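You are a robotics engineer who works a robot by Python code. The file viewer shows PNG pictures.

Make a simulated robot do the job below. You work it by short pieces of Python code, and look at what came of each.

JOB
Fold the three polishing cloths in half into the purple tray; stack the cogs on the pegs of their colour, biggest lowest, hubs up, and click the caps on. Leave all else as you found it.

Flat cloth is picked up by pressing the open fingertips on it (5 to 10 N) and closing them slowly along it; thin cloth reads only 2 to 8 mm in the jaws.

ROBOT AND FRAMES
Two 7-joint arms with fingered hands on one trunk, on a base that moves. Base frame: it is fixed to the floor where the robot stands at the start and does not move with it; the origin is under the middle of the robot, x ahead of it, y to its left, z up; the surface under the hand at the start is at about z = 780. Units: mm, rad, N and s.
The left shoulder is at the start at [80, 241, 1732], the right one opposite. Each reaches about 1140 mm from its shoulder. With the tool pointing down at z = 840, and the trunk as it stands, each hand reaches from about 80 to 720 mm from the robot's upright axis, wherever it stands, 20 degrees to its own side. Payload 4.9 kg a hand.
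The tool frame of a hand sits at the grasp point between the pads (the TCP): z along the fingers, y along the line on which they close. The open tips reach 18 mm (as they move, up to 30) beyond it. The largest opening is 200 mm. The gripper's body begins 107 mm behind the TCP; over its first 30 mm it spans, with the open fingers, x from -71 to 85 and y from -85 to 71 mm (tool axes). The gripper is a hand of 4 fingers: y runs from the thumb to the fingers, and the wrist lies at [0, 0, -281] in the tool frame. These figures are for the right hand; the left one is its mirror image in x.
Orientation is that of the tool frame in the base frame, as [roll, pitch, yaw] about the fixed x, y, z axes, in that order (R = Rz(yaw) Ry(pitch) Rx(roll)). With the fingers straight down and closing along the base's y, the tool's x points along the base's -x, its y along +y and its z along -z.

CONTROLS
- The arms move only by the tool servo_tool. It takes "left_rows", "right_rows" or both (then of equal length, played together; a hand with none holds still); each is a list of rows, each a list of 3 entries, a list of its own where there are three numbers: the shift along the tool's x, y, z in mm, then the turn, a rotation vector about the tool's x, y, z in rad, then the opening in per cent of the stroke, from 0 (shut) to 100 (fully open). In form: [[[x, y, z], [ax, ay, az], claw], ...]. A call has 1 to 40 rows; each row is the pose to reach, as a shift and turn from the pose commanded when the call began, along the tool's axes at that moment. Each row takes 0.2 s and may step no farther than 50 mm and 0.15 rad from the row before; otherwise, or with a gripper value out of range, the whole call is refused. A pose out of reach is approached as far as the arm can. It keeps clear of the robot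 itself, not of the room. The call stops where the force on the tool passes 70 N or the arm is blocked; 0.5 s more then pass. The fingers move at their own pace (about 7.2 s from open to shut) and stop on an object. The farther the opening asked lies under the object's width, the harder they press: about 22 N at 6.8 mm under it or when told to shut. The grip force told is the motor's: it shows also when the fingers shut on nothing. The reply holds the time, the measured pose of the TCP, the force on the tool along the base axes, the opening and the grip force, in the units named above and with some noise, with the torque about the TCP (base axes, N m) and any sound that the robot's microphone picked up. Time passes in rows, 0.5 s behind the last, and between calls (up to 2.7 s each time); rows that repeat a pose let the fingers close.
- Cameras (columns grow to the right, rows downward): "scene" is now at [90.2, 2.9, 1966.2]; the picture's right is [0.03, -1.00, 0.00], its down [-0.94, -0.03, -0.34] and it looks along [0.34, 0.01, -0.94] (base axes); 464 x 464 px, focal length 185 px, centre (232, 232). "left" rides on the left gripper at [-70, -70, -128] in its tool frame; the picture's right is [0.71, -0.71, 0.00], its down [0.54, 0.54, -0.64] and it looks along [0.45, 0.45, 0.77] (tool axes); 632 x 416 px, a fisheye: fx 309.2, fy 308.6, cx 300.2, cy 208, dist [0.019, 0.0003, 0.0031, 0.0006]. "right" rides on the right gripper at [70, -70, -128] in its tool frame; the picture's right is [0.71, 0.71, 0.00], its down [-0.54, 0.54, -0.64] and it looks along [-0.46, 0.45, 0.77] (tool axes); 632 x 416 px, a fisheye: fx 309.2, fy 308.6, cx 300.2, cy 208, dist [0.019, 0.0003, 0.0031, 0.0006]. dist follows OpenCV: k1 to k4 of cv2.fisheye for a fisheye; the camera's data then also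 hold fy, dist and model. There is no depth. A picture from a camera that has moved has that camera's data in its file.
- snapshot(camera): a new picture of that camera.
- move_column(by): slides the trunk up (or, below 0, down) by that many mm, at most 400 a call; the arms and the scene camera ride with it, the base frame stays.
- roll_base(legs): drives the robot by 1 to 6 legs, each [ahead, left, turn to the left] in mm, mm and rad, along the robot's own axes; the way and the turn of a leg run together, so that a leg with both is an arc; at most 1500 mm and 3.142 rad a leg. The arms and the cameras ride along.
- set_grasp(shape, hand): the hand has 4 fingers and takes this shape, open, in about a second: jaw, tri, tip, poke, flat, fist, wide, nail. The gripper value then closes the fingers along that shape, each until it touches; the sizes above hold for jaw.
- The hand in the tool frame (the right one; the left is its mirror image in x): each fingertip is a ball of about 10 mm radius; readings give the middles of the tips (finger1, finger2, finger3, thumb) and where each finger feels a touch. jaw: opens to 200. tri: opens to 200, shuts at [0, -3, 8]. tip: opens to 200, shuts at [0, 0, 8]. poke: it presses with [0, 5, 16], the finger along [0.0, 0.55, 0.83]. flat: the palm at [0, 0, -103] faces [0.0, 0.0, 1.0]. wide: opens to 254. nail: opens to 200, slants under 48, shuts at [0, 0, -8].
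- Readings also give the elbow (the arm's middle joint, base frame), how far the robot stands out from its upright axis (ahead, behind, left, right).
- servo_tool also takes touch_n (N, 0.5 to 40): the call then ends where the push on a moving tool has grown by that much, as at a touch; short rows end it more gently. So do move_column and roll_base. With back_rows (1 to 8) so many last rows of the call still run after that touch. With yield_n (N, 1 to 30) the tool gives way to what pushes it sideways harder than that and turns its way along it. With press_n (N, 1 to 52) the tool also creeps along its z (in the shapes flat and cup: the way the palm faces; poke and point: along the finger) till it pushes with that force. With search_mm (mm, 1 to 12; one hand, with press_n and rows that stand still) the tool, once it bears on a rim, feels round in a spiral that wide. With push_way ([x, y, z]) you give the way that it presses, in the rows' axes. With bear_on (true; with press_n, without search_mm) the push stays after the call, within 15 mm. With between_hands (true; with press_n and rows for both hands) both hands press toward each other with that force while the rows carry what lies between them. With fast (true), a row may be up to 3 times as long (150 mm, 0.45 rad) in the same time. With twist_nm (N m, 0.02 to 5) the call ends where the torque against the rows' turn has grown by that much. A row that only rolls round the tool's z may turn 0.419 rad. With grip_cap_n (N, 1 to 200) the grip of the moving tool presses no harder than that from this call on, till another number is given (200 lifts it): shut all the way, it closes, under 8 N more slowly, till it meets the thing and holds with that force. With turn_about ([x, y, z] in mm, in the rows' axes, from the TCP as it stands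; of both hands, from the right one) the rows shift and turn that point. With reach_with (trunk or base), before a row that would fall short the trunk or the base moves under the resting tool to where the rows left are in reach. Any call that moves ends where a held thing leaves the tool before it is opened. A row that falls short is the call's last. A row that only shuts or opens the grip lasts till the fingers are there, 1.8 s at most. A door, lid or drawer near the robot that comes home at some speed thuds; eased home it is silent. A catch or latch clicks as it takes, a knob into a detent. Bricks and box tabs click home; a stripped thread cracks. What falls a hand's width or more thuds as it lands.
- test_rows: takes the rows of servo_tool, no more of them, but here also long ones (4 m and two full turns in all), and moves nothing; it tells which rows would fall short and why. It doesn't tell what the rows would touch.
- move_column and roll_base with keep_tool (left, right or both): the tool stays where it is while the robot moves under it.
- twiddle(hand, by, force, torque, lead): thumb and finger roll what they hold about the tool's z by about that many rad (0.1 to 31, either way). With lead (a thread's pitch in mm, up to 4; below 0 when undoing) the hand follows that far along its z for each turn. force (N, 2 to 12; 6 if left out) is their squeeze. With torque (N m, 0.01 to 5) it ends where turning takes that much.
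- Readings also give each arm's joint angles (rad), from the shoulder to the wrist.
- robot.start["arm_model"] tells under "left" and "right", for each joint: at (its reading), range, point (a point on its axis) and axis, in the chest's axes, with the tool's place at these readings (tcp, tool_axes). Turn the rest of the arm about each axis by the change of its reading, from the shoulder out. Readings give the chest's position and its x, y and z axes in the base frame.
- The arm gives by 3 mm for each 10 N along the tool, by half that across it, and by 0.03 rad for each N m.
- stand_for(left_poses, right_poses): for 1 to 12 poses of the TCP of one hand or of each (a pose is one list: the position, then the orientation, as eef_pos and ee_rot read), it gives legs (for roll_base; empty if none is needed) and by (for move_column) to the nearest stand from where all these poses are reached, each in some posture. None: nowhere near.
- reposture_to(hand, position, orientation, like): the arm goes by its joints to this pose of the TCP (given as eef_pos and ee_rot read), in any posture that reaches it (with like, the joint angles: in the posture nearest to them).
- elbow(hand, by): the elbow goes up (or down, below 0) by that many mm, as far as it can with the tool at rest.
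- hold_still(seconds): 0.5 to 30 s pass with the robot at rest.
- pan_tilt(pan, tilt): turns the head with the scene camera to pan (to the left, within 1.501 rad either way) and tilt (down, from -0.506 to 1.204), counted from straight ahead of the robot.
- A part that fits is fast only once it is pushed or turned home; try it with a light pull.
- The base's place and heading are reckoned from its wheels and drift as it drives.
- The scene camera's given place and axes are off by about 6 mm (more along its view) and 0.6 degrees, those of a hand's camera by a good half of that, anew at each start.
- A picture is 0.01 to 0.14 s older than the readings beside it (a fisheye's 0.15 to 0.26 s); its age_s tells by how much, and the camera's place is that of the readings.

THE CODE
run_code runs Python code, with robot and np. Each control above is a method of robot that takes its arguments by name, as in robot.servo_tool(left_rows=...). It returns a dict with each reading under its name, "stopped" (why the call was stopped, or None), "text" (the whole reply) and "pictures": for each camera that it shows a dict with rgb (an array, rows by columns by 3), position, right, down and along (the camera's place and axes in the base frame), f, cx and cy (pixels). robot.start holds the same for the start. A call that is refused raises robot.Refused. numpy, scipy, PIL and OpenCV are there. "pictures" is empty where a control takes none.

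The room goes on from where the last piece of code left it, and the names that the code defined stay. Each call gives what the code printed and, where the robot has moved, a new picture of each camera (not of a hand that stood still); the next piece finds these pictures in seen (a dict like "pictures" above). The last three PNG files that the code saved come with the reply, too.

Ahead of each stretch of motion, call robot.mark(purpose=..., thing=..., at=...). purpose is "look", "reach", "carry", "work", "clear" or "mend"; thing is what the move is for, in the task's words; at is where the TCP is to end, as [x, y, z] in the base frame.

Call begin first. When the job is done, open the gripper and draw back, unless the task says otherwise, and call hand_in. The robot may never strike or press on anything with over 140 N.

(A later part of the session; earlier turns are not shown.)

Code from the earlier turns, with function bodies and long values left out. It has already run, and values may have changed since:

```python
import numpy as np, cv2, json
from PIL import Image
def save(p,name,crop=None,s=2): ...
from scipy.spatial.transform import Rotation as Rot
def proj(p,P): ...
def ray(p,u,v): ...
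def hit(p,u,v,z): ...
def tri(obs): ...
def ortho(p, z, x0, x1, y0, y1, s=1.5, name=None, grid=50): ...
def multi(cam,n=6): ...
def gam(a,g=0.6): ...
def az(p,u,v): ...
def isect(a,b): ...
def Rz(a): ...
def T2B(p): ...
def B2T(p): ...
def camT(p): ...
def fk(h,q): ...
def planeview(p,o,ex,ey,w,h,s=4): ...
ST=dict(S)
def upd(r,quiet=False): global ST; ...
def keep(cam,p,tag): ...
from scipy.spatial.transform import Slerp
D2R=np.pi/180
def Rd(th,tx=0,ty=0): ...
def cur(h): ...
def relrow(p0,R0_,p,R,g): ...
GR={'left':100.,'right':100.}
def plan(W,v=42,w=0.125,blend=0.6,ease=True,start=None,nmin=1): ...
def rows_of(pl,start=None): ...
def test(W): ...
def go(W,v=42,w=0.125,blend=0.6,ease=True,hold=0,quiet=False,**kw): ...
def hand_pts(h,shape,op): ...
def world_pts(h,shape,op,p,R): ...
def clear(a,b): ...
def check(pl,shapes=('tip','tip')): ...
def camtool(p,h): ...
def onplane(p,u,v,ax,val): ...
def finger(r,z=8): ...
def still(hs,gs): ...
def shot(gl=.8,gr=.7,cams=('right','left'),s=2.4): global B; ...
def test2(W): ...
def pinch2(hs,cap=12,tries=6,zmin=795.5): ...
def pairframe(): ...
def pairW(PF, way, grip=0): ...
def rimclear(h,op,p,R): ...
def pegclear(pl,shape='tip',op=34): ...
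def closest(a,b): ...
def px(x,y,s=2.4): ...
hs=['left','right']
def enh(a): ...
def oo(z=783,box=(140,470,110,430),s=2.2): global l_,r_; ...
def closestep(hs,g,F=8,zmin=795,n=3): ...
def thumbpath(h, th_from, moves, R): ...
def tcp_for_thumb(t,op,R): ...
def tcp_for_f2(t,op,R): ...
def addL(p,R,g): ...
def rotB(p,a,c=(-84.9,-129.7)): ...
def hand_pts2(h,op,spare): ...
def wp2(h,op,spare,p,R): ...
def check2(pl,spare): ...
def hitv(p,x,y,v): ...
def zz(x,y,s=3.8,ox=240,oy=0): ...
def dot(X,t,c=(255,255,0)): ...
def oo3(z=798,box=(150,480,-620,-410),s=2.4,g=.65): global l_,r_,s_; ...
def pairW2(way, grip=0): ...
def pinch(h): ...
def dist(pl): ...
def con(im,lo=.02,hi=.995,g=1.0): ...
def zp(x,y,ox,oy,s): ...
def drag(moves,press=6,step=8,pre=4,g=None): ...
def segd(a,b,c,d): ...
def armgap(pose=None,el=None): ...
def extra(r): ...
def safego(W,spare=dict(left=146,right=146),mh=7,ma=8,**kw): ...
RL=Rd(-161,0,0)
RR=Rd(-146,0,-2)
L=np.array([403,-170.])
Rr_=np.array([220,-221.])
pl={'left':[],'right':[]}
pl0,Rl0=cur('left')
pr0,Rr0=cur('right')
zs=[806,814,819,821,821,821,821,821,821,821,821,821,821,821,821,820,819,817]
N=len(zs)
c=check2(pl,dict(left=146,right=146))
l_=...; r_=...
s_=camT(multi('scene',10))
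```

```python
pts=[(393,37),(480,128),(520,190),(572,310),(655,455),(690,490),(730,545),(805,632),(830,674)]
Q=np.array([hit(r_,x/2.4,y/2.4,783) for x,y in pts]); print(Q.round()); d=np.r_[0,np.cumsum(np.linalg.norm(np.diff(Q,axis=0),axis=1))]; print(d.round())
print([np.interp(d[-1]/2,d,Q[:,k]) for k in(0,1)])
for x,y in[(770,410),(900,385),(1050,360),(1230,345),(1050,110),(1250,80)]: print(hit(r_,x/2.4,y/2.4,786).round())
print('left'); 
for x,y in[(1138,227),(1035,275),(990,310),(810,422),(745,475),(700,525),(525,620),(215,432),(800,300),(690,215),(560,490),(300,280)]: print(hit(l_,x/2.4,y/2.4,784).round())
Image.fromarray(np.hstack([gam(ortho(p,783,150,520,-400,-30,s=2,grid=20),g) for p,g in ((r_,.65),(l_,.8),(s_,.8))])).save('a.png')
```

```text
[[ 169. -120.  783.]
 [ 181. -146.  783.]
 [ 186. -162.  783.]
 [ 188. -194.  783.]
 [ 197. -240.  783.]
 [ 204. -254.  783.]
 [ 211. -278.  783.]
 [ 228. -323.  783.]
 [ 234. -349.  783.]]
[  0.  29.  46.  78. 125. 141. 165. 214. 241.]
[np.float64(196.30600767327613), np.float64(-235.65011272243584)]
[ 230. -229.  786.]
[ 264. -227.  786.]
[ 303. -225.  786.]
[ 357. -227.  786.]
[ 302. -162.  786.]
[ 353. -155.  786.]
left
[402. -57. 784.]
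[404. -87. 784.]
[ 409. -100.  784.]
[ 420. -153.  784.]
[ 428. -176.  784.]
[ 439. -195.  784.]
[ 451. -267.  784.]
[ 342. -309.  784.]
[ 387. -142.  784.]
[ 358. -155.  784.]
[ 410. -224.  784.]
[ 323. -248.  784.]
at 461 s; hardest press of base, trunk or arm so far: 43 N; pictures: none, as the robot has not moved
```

```python
RL=Rd(-160,0,0); RR=Rd(-143,0,-2)
L=np.array([403,-171.]); Rr_=np.array([221,-228.5])
W={'left':[(np.r_[L,808],RL,14),(np.r_[L,801.5],RL,14)],'right':[(np.r_[Rr_,808],RR,14),(np.r_[Rr_,800.5],RR,14)]}
r=safego(W,v=8,w=0.05,mh=6)
if r is not None:
    robot.mark(purpose='work',thing='pink polishing cloth',at=T2B(np.r_[L+[3,-12],800.]).tolist())
    pl0,Rl0=cur('left')
    gs=[14,14,14,11.5,9,6.5,4,4]; sh=[0,0,0,.25,.5,.75,1,1]
    kw={'left_rows':[relrow(pl0,Rl0,pl0+np.array([3,-12,0])*s,Rl0,g) for s,g in zip(sh,gs)],'right_rows':[[[0,0,0],[0,0,0],float(g)] for g in gs]}
    r=upd(robot.servo_tool(press_n=7,**kw)); extra(r); GR.update(left=4,right=4)
    print(ST['left_fingertips'],ST['right_fingertips'])
    shot(s=2.4)
```

```text
rows 4 hands 9 arms 43 []
t=462.6 stopped=None
 left T[ 403.7 -171.1  801.9] F[-0.1  0.4  2.4] open 28.6 grip 0.1
 right T[ 221.  -228.4  800.7] F[0.6 0.2 1.4] open 28.2 grip 0.0
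[] armgap 48
t=464.7 stopped=None
 left T[ 405.7 -183.   797.4] F[-0.6  0.4  1.4] open 13.9 grip 11.8
 right T[ 220.4 -227.7  798. ] F[-0.4  1.2  2.3] open 10.9 grip 11.9
[] armgap 46
[[-140.7, 0.0, -9.4], [-0.5, 7.2, 2.5], [141.0, 0.3, -8.9], [-0.4, -9.1, 4.1]] [[144.1, 0.0, -10.4], [-0.1, 9.9, 4.9], [-144.8, -0.5, -11.4], [0.2, -10.4, 6.6]]
at 466 s; hardest press of base, trunk or arm so far: 43 N; pictures: scene, right, left, r.png, l.png
```

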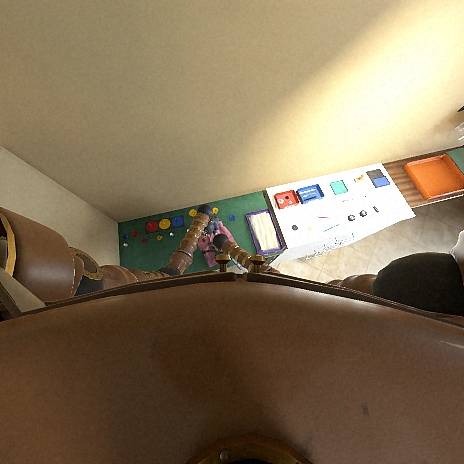

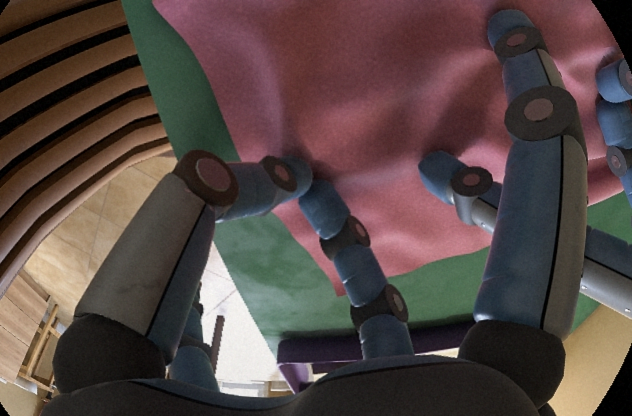

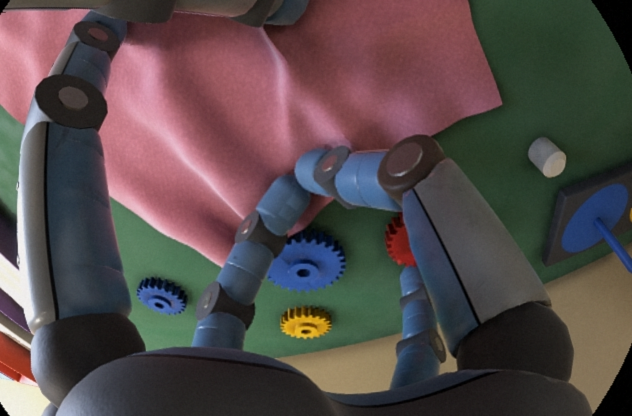

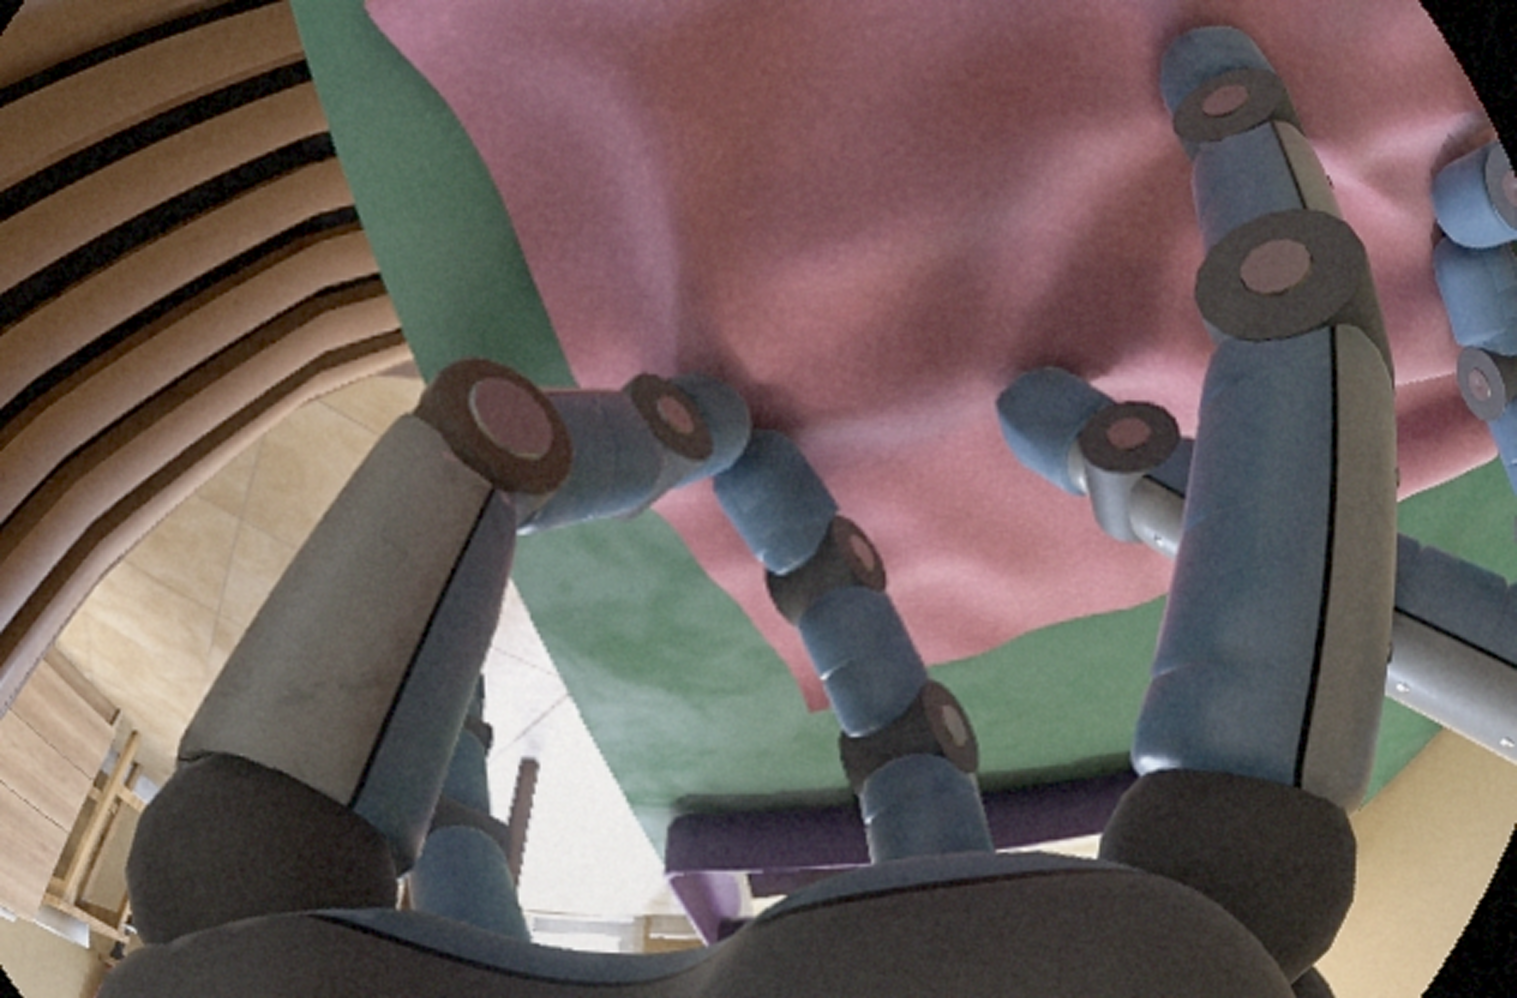

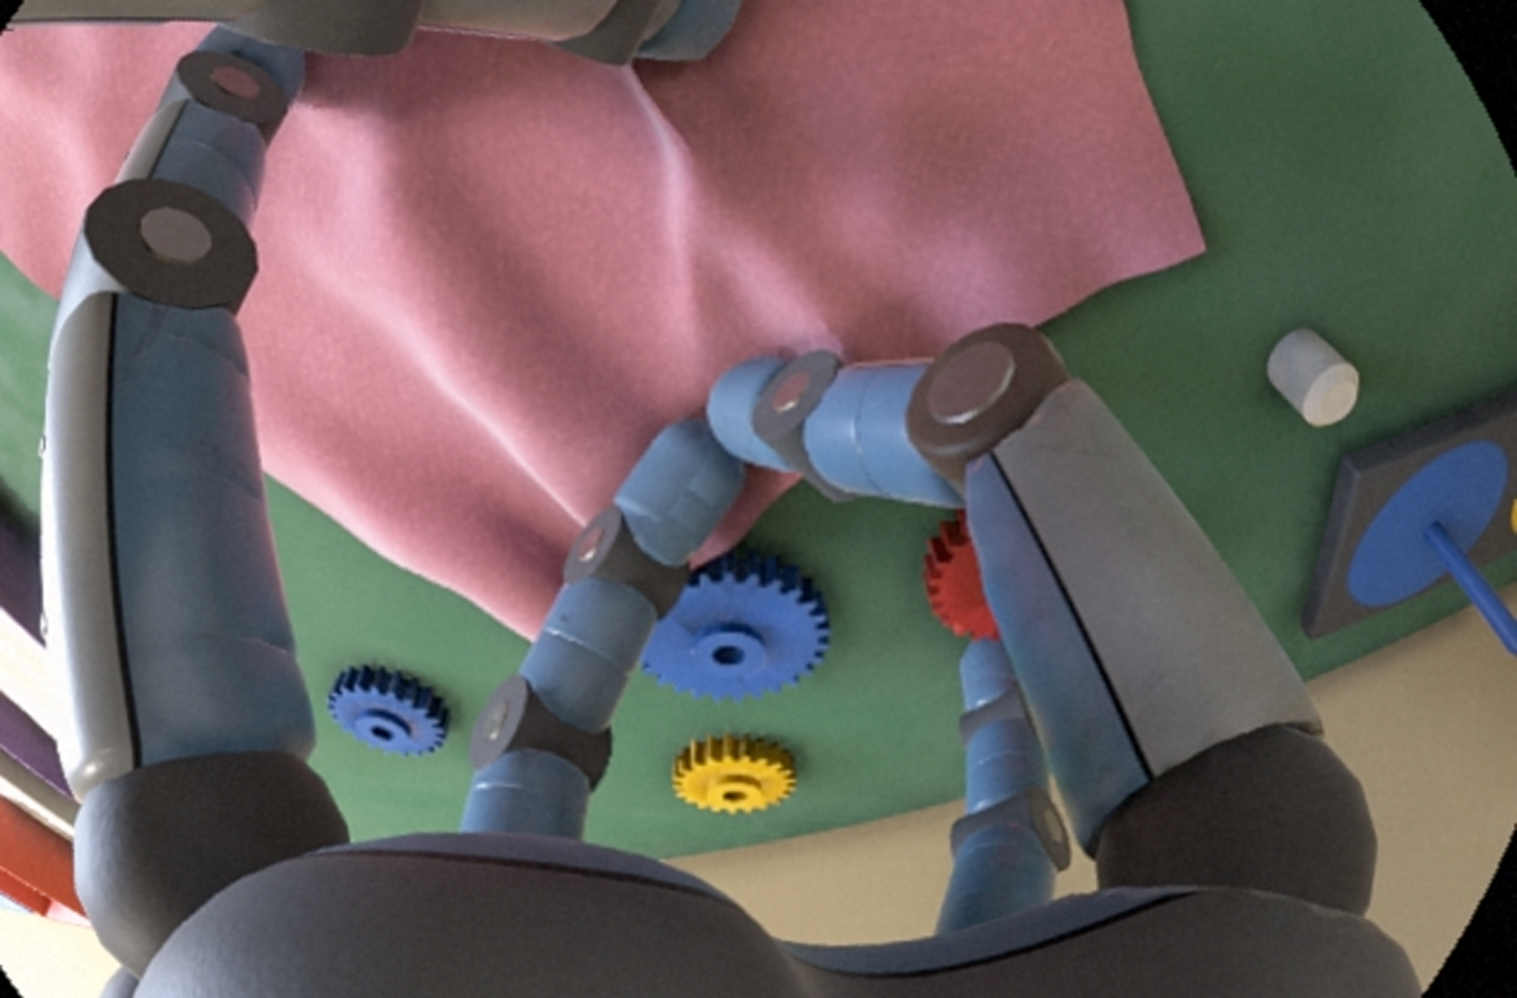

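```python
pl0,Rl0=cur('left'); pr0,Rr0=cur('right')
pl={h:[(np.r_[p[:2],z],R,g) for z,g in((804,4),(810,17),(812,17),(812,17),(812,17),(812,17))] for h,p,R in(('left',pl0,Rl0),('right',pr0,Rr0))}
robot.mark(purpose='mend',thing='pink polishing cloth',at=T2B(np.r_[pl0[:2],812.]).tolist())
r=upd(robot.servo_tool(**rows_of(pl))); extra(r); GR.update(left=17,right=17)
print(ST['left_fingertips'],ST['right_fingertips'])
l_=camT(multi('left',4)); r_=camT(multi('right',4)); s_=camT(multi('scene',10))
Image.fromarray(np.hstack([gam(ortho(p,783,150,500,-370,-40,s=2.6,grid=20),g) for p,g in ((r_,.65),(l_,.8))])).save('a.png')
```

```text
t=467.6 stopped=None
 left T[ 405.9 -183.4  812.1] F[-1.2  0.3  1.2] open 33.0 grip 0.1
 right T[ 220.6 -228.2  809.5] F[ 0.7 -0.6 -1.6] open 34.3 grip 0.1
[] armgap 43
[[-145.5, 0.1, -13.3], [-0.1, 25.9, 7.1], [145.6, 0.0, -12.0], [0.6, -26.4, 8.0]] [[145.8, 0.3, -12.7], [0.4, 27.3, 8.0], [-146.0, 0.3, -13.6], [0.0, -27.4, 8.2]]
at 468 s; hardest press of base, trunk or arm so far: 43 N; pictures: scene, right, left, a.png
```

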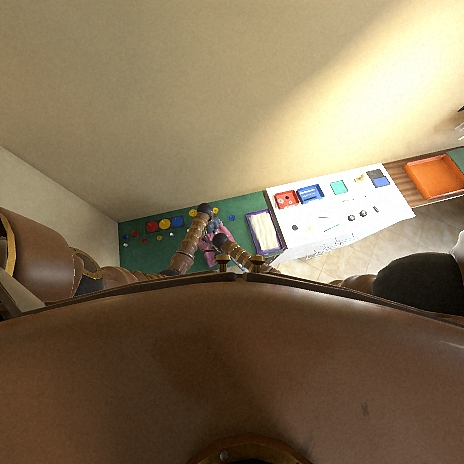

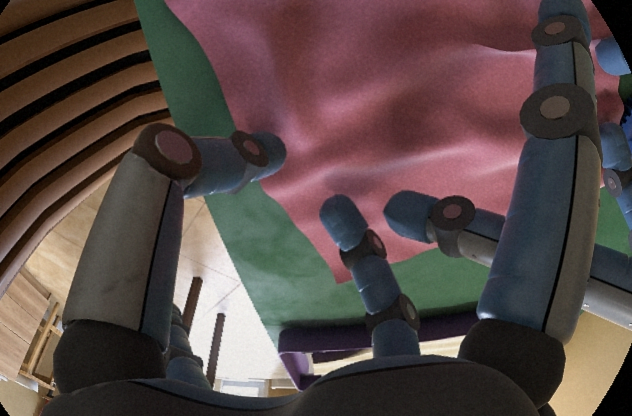

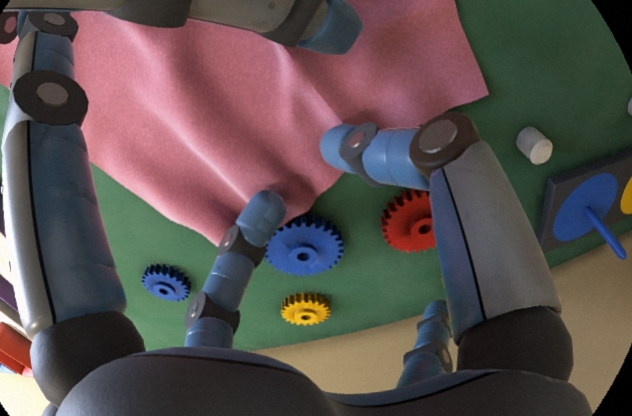

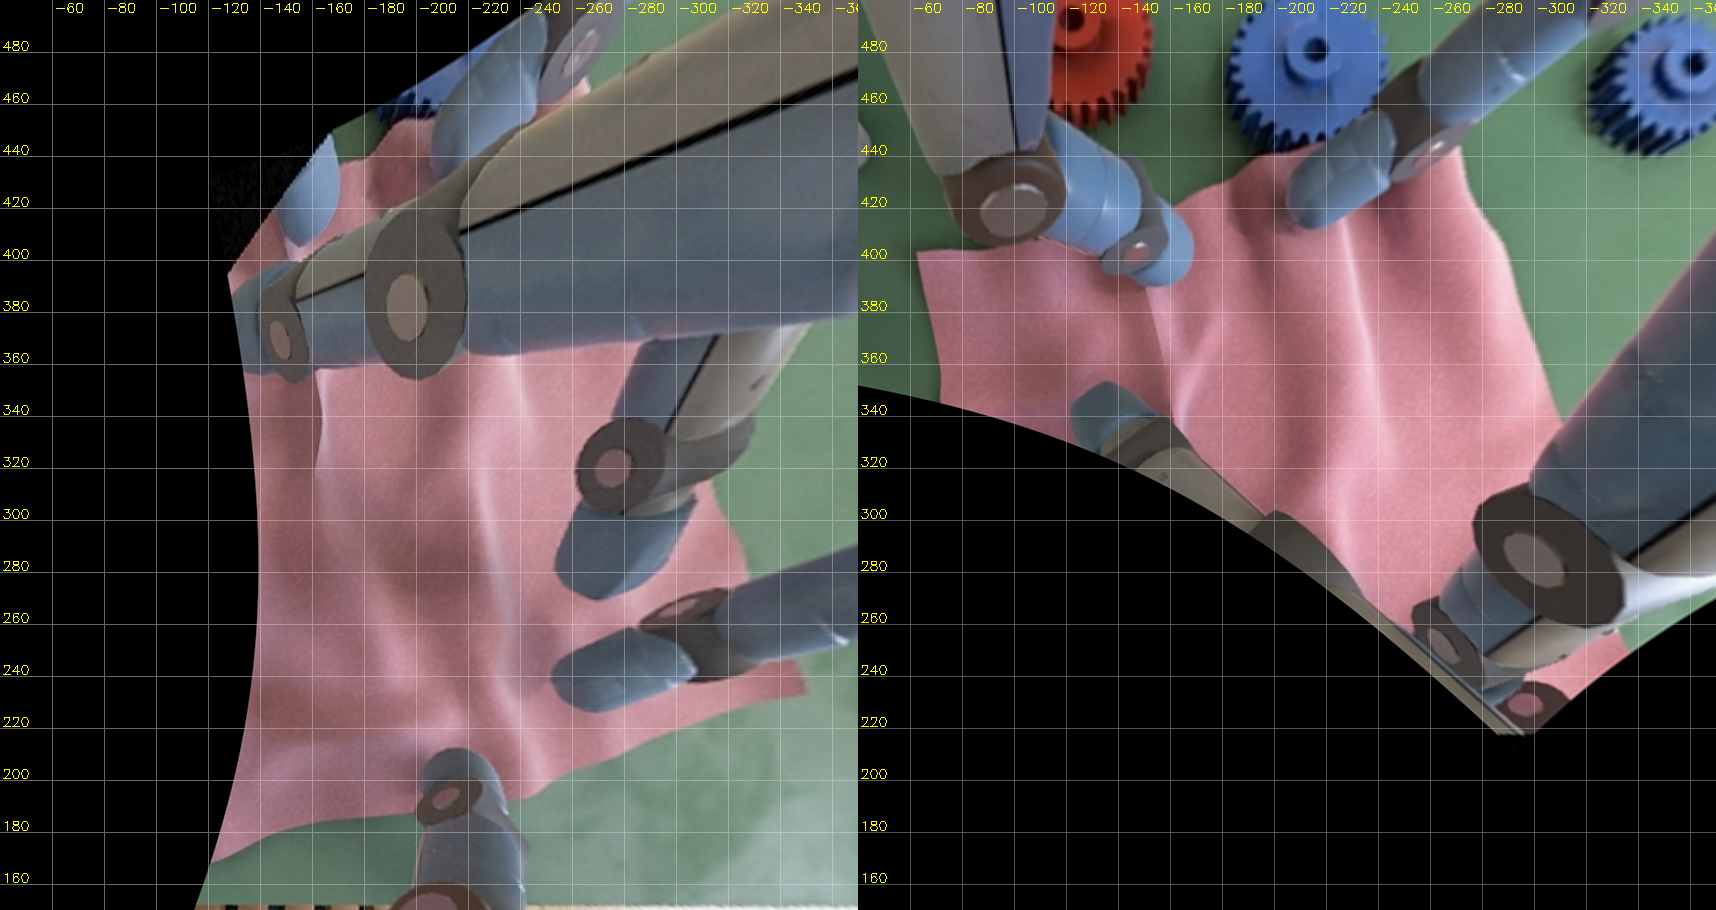

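```python
RL=Rd(-161,0,0); RR=Rd(-145,0,-2)
L=np.array([404,-179.]); Rr_=np.array([221,-231.])
W={'left':[(np.r_[L,806],RL,17),(np.r_[L,799.5],RL,17)],'right':[(np.r_[Rr_,805],RR,17),(np.r_[Rr_,798.5],RR,17)]}
robot.mark(purpose='reach',thing='pink polishing cloth',at=T2B(np.r_[L,799.]).tolist())
r=safego(W,v=8,w=0.05,mh=6)
if r is not None:
    r=upd(robot.servo_tool(press_n=10,**still(hs,[17]*4))); extra(r)
    print(ST['left_fingertips'],ST['right_fingertips'],ST['left_touch'],ST['right_touch'])
```

```text
rows 4 hands 10 arms 44 []
t=468.6 stopped=None
 left T[ 404.6 -178.9  800.4] F[-0.1  0.8  5.1] open 33.7 grip 0.1
 right T[ 221.  -231.2  799.8] F[-2.2  0.1  5.1] open 34.7 grip 0.1
[] armgap 49
t=469.6 stopped=None
 left T[ 404.7 -178.9  800.1] F[-1.7  1.9  9.6] open 34.0 grip 0.0
 right T[ 220.7 -230.9  799.6] F[-0.5 -1.  11. ] open 34.7 grip 0.1
[] armgap 50
[[-145.8, -0.3, -14.7], [0.5, 27.9, 8.0], [145.6, 0.0, -12.0], [0.6, -26.4, 8.0]] [[145.8, 0.3, -12.7], [0.4, 27.3, 8.0], [-146.0, 0.3, -13.6], [0.0, -26.2, 8.2]] [None, None, [120.9, -0.6, 11.2], None] [None, None, None, [-3.9, -11.4, 13.0]]
at 470 s; hardest press of base, trunk or arm so far: 43 N; pictures: scene, right, left
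```

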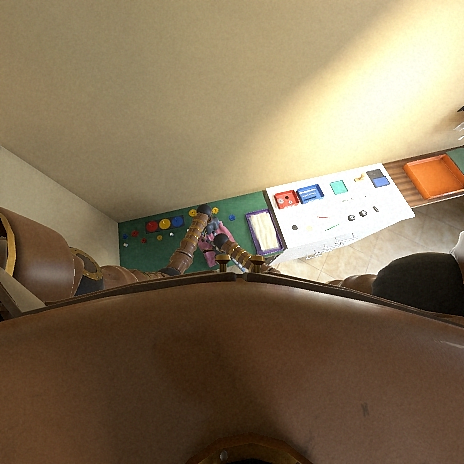

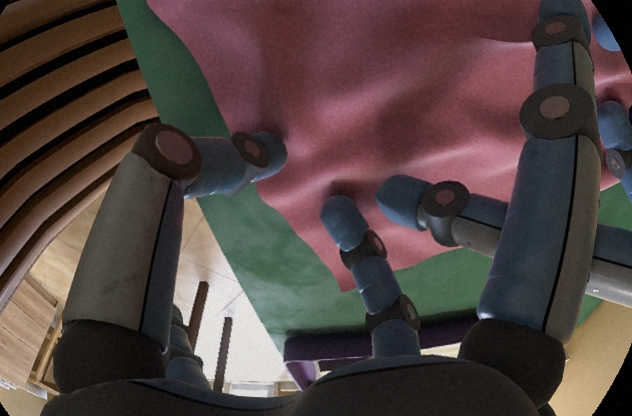

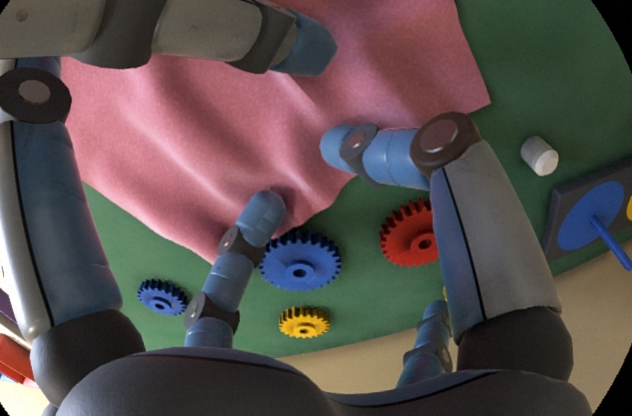

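```python
for h in hs:
    p,R=cur(h); tq=R.T@B2T(ST[h+'_ft_torque']); F=R.T@B2T(ST[h+'_ft_force']); print(h,'tool torque',tq.round(3),'F',F.round(1),'y of load',round(1000*tq[0]/F[2],1),'x',round(-1000*tq[1]/F[2],1),'tilt',np.degrees(R[2,:2]).round(2))
print(r['text'])
```

```text
left tool torque [ 0.09  -0.366 -0.069] F [-1.  -2.4 -9.6] y of load -9.4 x -38.2 tilt [-0.11 -0.21]
right tool torque [ 0.306 -0.336 -0.05 ] F [ -1.3   0.5 -11. ] y of load -28.0 x -30.6 tilt [-1.89 -0.09]
time_s: 469.6
left_eef_pos: [438.7, -57.9, 800.1]
left_ee_rot: [-3.138, 0.002, 0.623]
left_ft_force: [-2.2, 1.3, 9.6]
left_mean force: [-2.03, 0.87, 8.9]
left_ft_torque: [-0.14, 0.35, 0.07]
left_opening: 34.0
left_gripper_force: 0.0
left_shape: tip
left_fingertips: [[-145.8, -0.3, -14.7], [0.5, 27.9, 8.0], [145.6, 0.0, -12.0], [0.6, -26.4, 8.0]]
left_joint angles: [0.738, 0.033, -0.97, 1.222, 0.028, -1.244, -0.719]
left_elbow: [71.0, 25.0, 1254.0]
right_eef_pos: [276.7, -159.5, 799.6]
right_ee_rot: [-3.14, 0.033, 0.897]
right_ft_force: [-0.2, -1.1, 11.0]
right_mean force: [-0.35, -0.37, 8.42]
right_ft_torque: [-0.07, 0.45, 0.04]
right_opening: 34.7
right_gripper_force: 0.1
right_shape: tip
right_fingertips: [[145.8, 0.3, -12.7], [0.4, 27.3, 8.0], [-146.0, 0.3, -13.6], [0.0, -26.2, 8.2]]
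right_joint angles: [-1.258, -0.037, 0.379, 1.279, 0.014, -1.278, 1.546]
right_elbow: [38.0, -442.0, 1252.0]
left joints allow a turn about the tool's z of: [2.269, -3.665]
right joints allow a turn about the tool's z of: [1.396, -4.538]
trunk travel left (down, up): [-718.0, 122.0]
robot x, y, heading: [-57.0, -215.6, -0.001]
stands out: [640.0, 300.0, 350.0, 340.0]
chest position: [-59.8, -215.9, 1700.3]
chest axes: [[1.0, -0.0041, -0.0011], [0.0041, 1.0, -0.0002], [0.0011, 0.0002, 1.0]]
head pan, tilt: [0.031, 1.22]
hardest press of base, trunk or arm so far: 43 N
at 470 s; hardest press of base, trunk or arm so far: 43 N; pictures: none, as the robot has not moved
```

```python
robot.mark(purpose='work',thing='pink polishing cloth',at=T2B(np.r_[L,797.]).tolist())
r=upd(robot.servo_tool(press_n=10,**still(hs,[17,17,14.5,12,10,8,6]))); extra(r); GR.update(left=6,right=6)
print(ST['left_fingertips'],ST['right_fingertips'])
shot(s=2.4)
```

```text
t=471.1 stopped=stopped in row 3 (right hand): the held thing left the tool; the commanded pose is now the measured one
 left T[ 404.5 -178.3  797.3] F[0.4 0.9 2. ] open 26.2 grip 11.8
 right T[ 221.3 -232.1  798.7] F[ 0.6 -1.7  2.8] open 27.5 grip 0.0
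['right_touch: [-, -, -, [6.5, -22.2, 18.9]]'] armgap 50
[[-129.1, 0.1, 0.3], [-0.3, 9.1, -0.1], [128.5, 0.2, -0.6], [-0.3, -13.1, 2.3]] [[145.8, 0.3, -12.7], [0.2, 22.3, 6.9], [-144.5, 0.3, -13.1], [0.0, -21.9, 7.6]]
at 472 s; hardest press of base, trunk or arm so far: 43 N; pictures: scene, right, left, r.png, l.png
```

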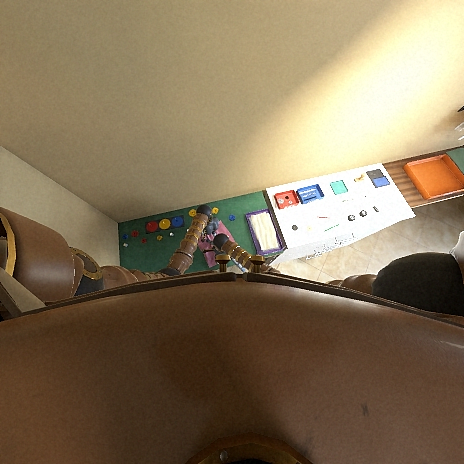

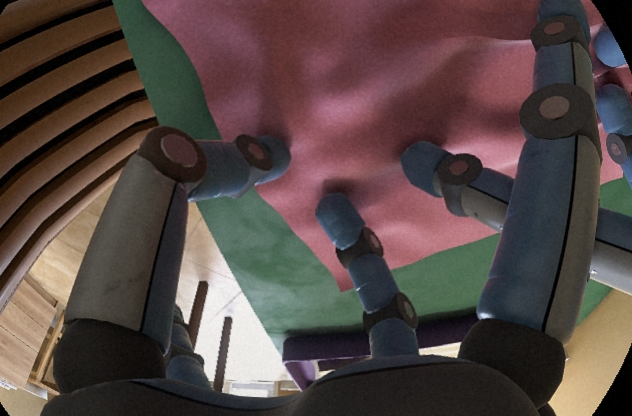

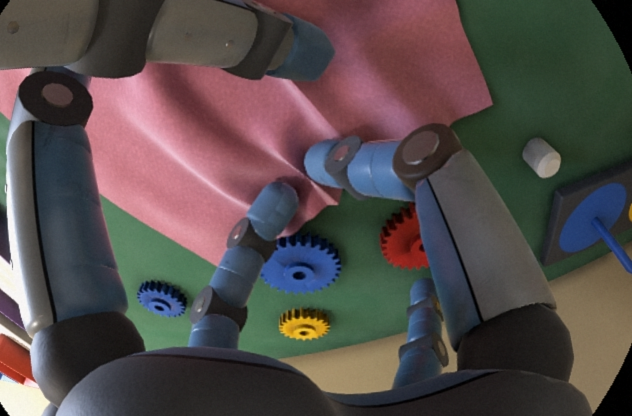

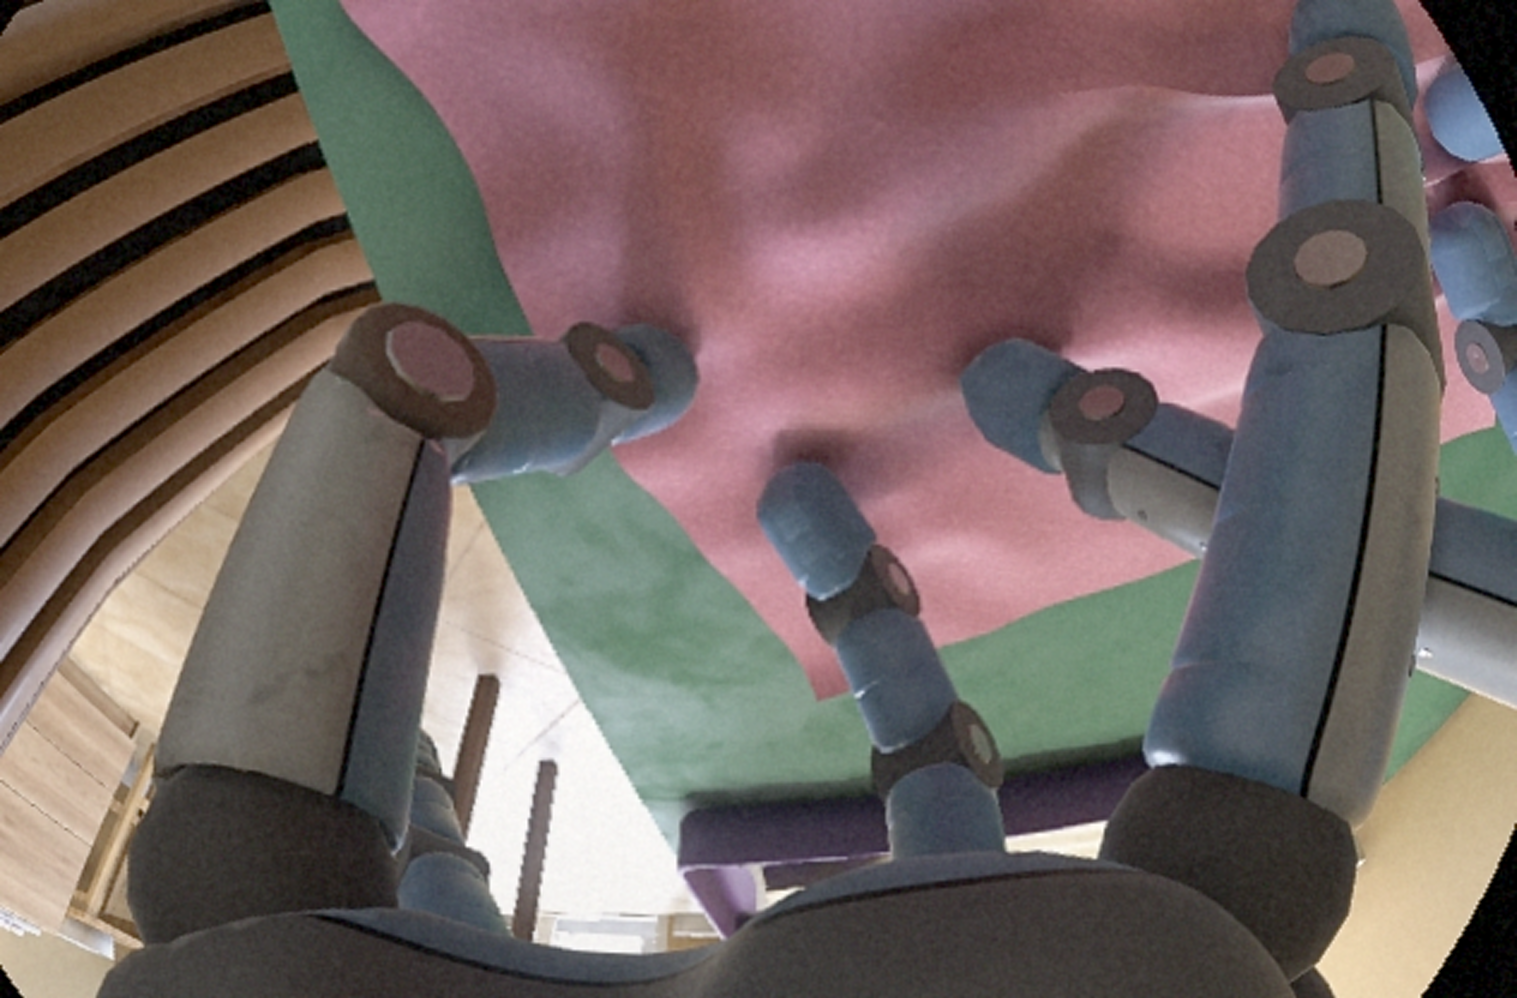

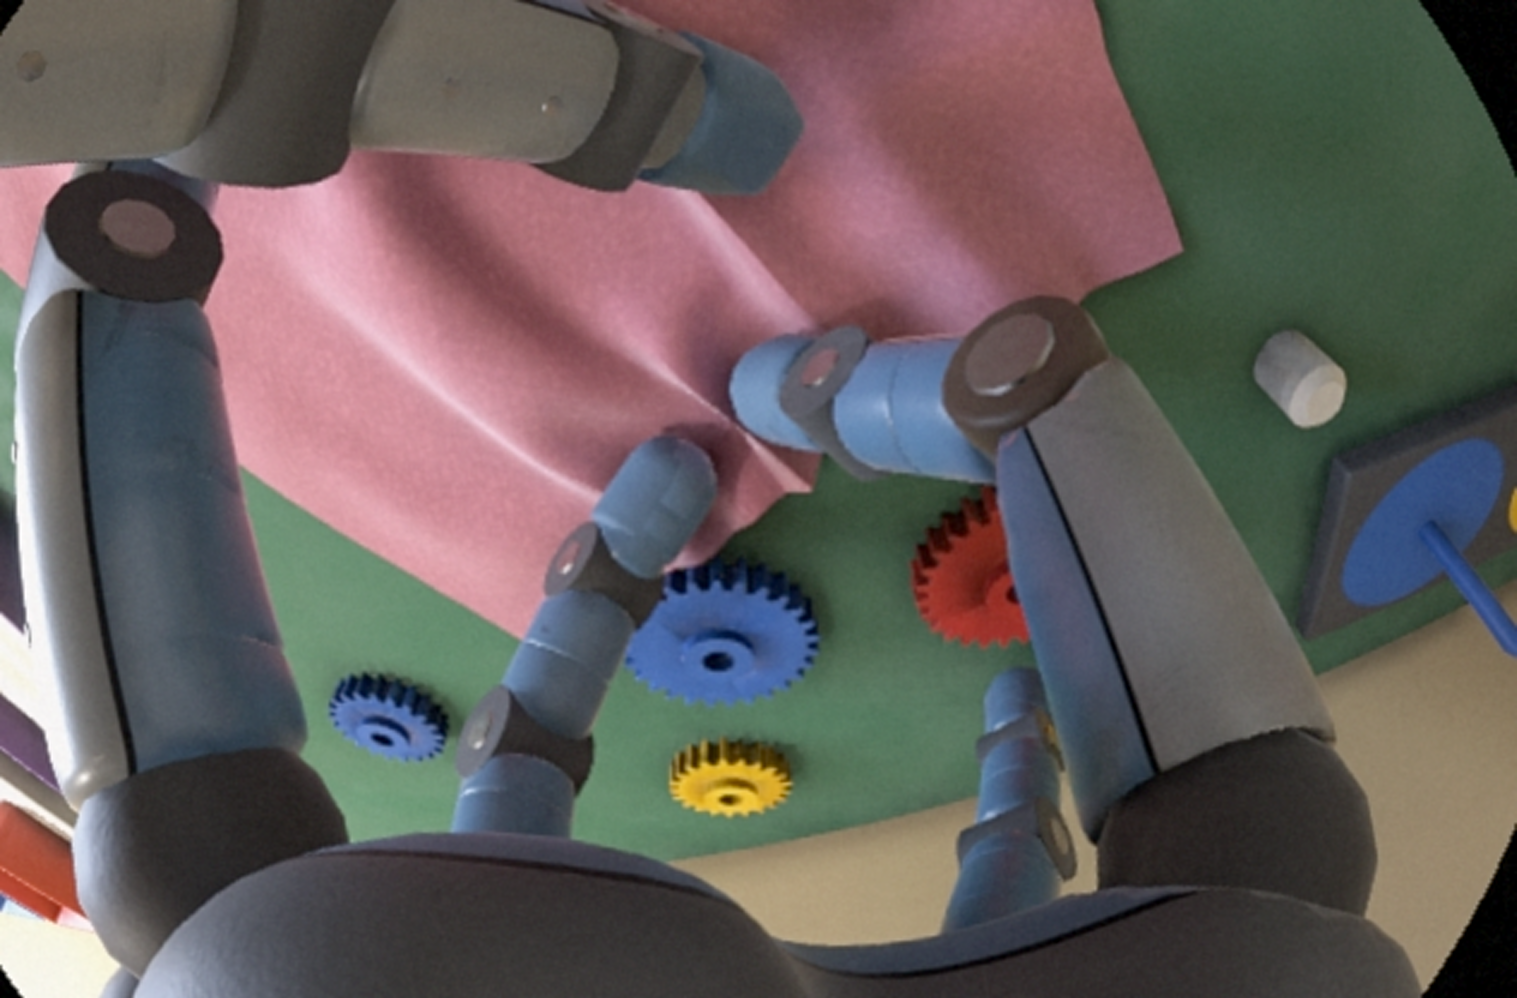

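```python
RL=Rd(-159,8,1); RR=Rd(-144,8,0)
fl=np.array([411,-204.,791]); fr=np.array([228,-258.,790.5])
pL=tcp_for_f2(fl,44,RL); pR=tcp_for_f2(fr,44,RR); print(pL,pR)
pl0,Rl0=cur('left'); pr0,Rr0=cur('right')
W={'left':[(pl0+[0,0,8],Rl0,22),((pl0+pL)/2+[0,0,13],Rd(-160,4,0),22),(pL+[0,0,9],RL,22),(pL+[0,0,1],RL,22)],
   'right':[(pr0+[0,0,8],Rr0,14),((pr0+pR)/2+[0,0,13],Rd(-144,4,0),22),(pR+[0,0,9],RR,22),(pR+[0,0,1],RR,22)]}
robot.mark(purpose='mend',thing='pink polishing cloth',at=T2B(pL).tolist())
r=safego(W,v=7,w=0.05,mh=6)
print(ST['left_fingertips'],ST['right_fingertips'])
if r is not None:
    nrm=np.array([-0.27,0.96])
    r=drag({'left':nrm*16,'right':nrm*22},press=6,step=6,pre=3)
    shot(s=2.4)
```

```text
[ 399.91242407 -175.50547467  803.3744772 ] [ 210.02835224 -233.26414894  802.87568378]
rows 7 hands 10 arms 50 []
t=474.0 stopped=None
 left T[ 400.3 -175.8  804.1] F[0.2 0.3 1.5] open 43.2 grip 0.0
 right T[ 210.4 -233.8  803.6] F[ 2.4 -0.9  3.7] open 42.8 grip 0.0
[] armgap 64
[[-146.2, -0.1, -13.1], [-0.5, 30.3, 8.3], [144.6, 0.9, -13.5], [-0.2, -30.9, 7.1]] [[145.8, 0.3, -12.7], [0.7, 30.9, 7.6], [-144.5, 0.3, -13.1], [-0.1, -32.2, 9.3]]
t=475.9 stopped=None
 left T[ 395.9 -160.6  801.5] F[ 0.9 -3.   7.2] open 41.5 grip 0.9
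 right T[ 203.4 -212.4  804.1] F[ 1.1 -2.8  0.1] open 41.1 grip 0.0
[] armgap 55
at 476 s; hardest press of base, trunk or arm so far: 43 N; pictures: scene, right, left, r.png, l.png
```

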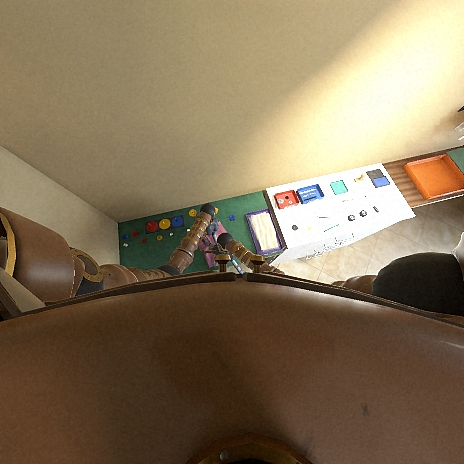

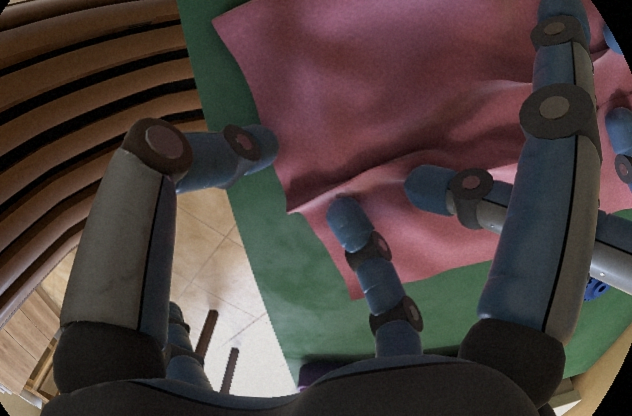

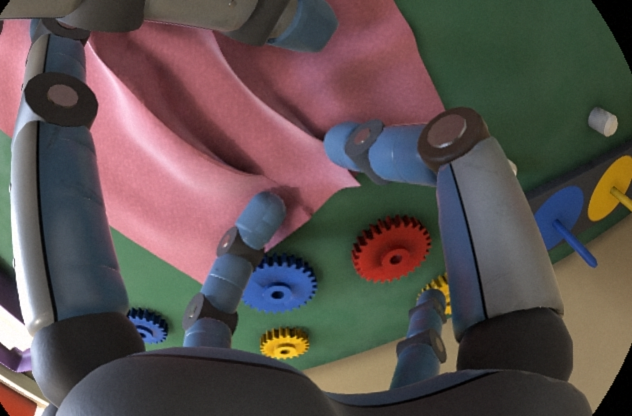

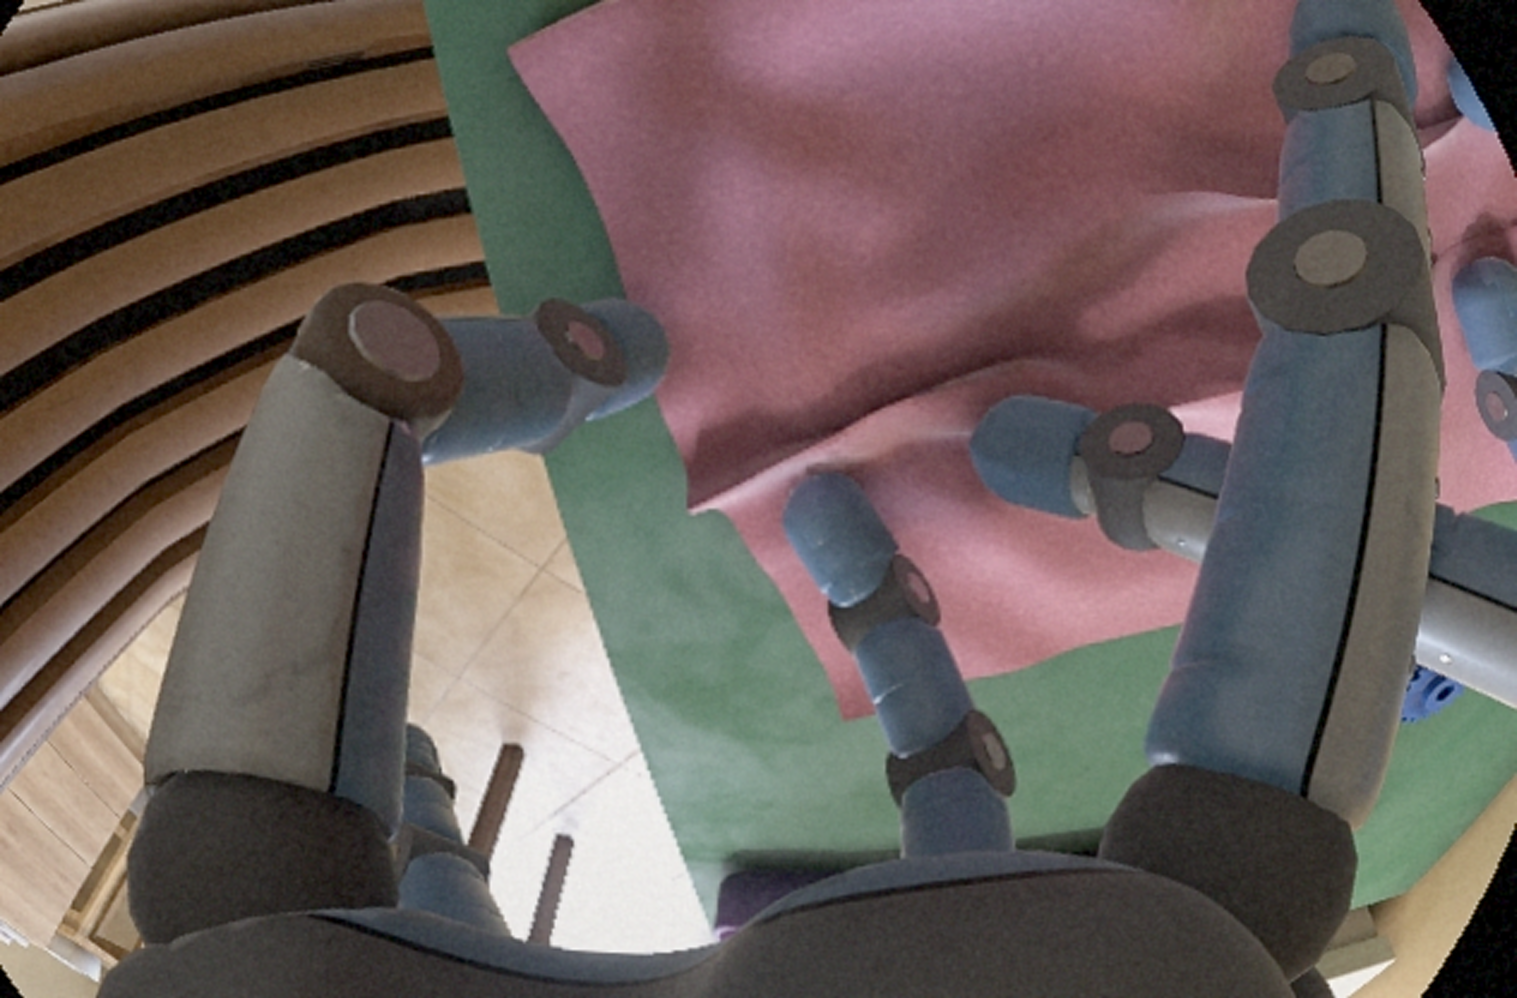

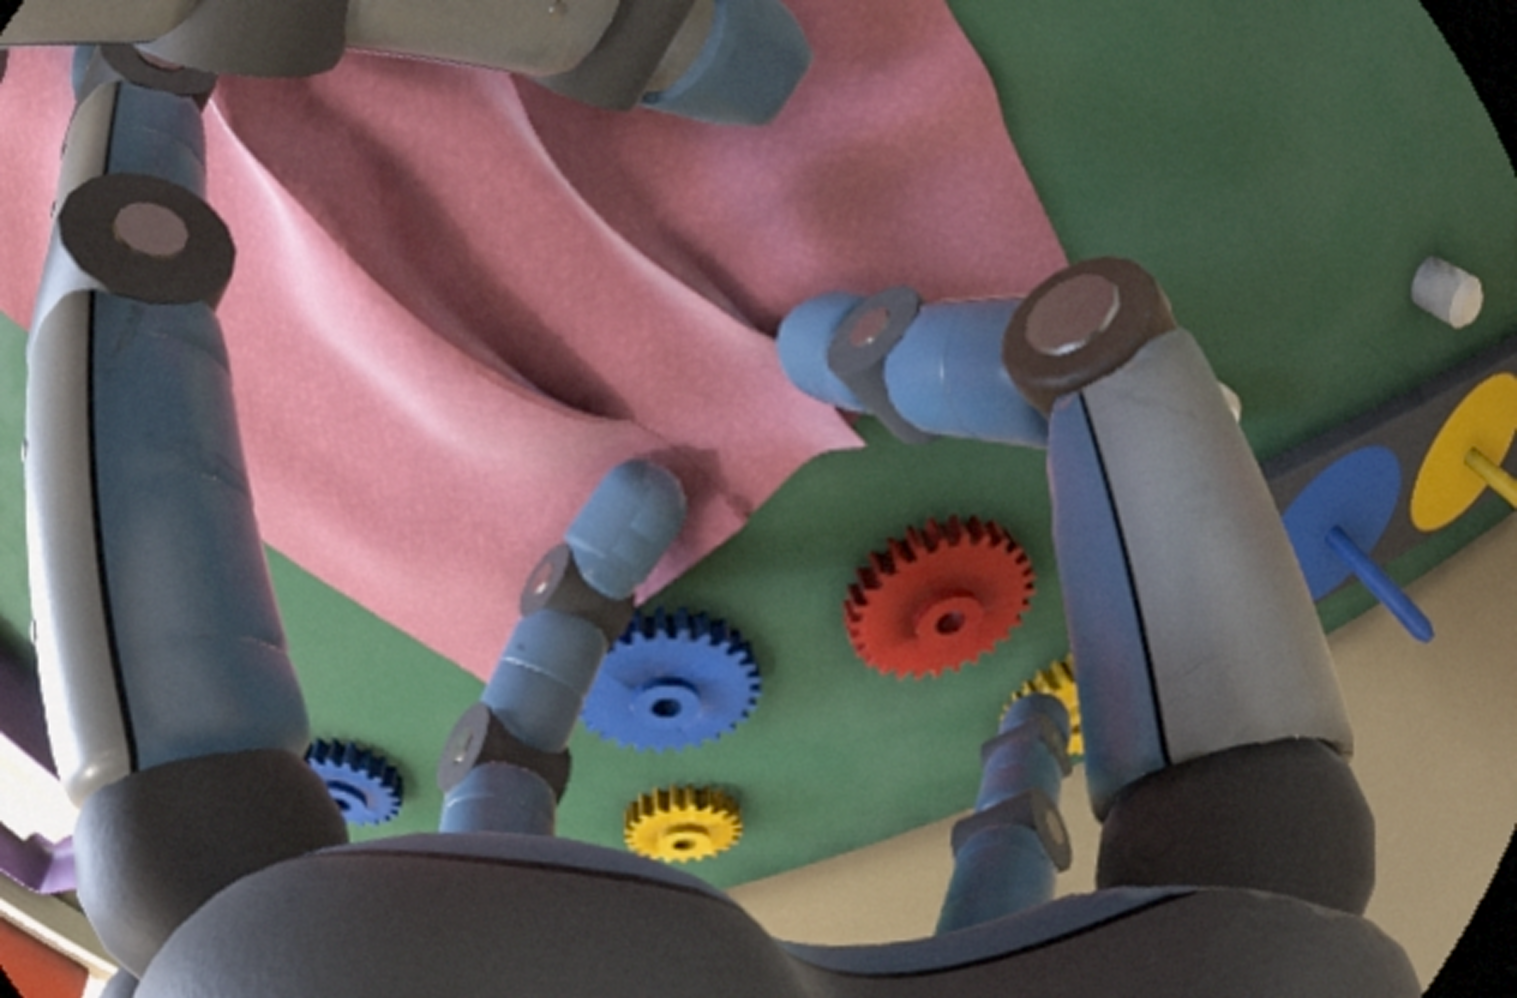

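```python
P4=dict(l=l_,r=r_)
l_=camT(multi('left',4)); r_=camT(multi('right',4)); s_=camT(multi('scene',10))
Image.fromarray(np.hstack([gam(ortho(p,783,150,500,-370,-40,s=2.6,grid=20),g) for p,g in ((r_,.65),(l_,.8))])).save('a.png')
print(l_['position'],r_['position'])
for h in hs:
    p,R=cur(h); print(h,[(p+R@np.array(ST[h+'_fingertips'][i])).round(1) for i in(1,3)])
```

```text
[ 309.87857722 -137.36577951  936.6       ] [ 229.40297085 -130.35672964  940.2       ]
left [array([ 404.8, -183.8,  792. ]), array([ 385.4, -132.8,  798.8])]
right [array([ 221.2, -236. ,  791.8]), array([ 183.8, -185.6,  799.4])]
at 476 s; hardest press of base, trunk or arm so far: 43 N; pictures: a.png
```

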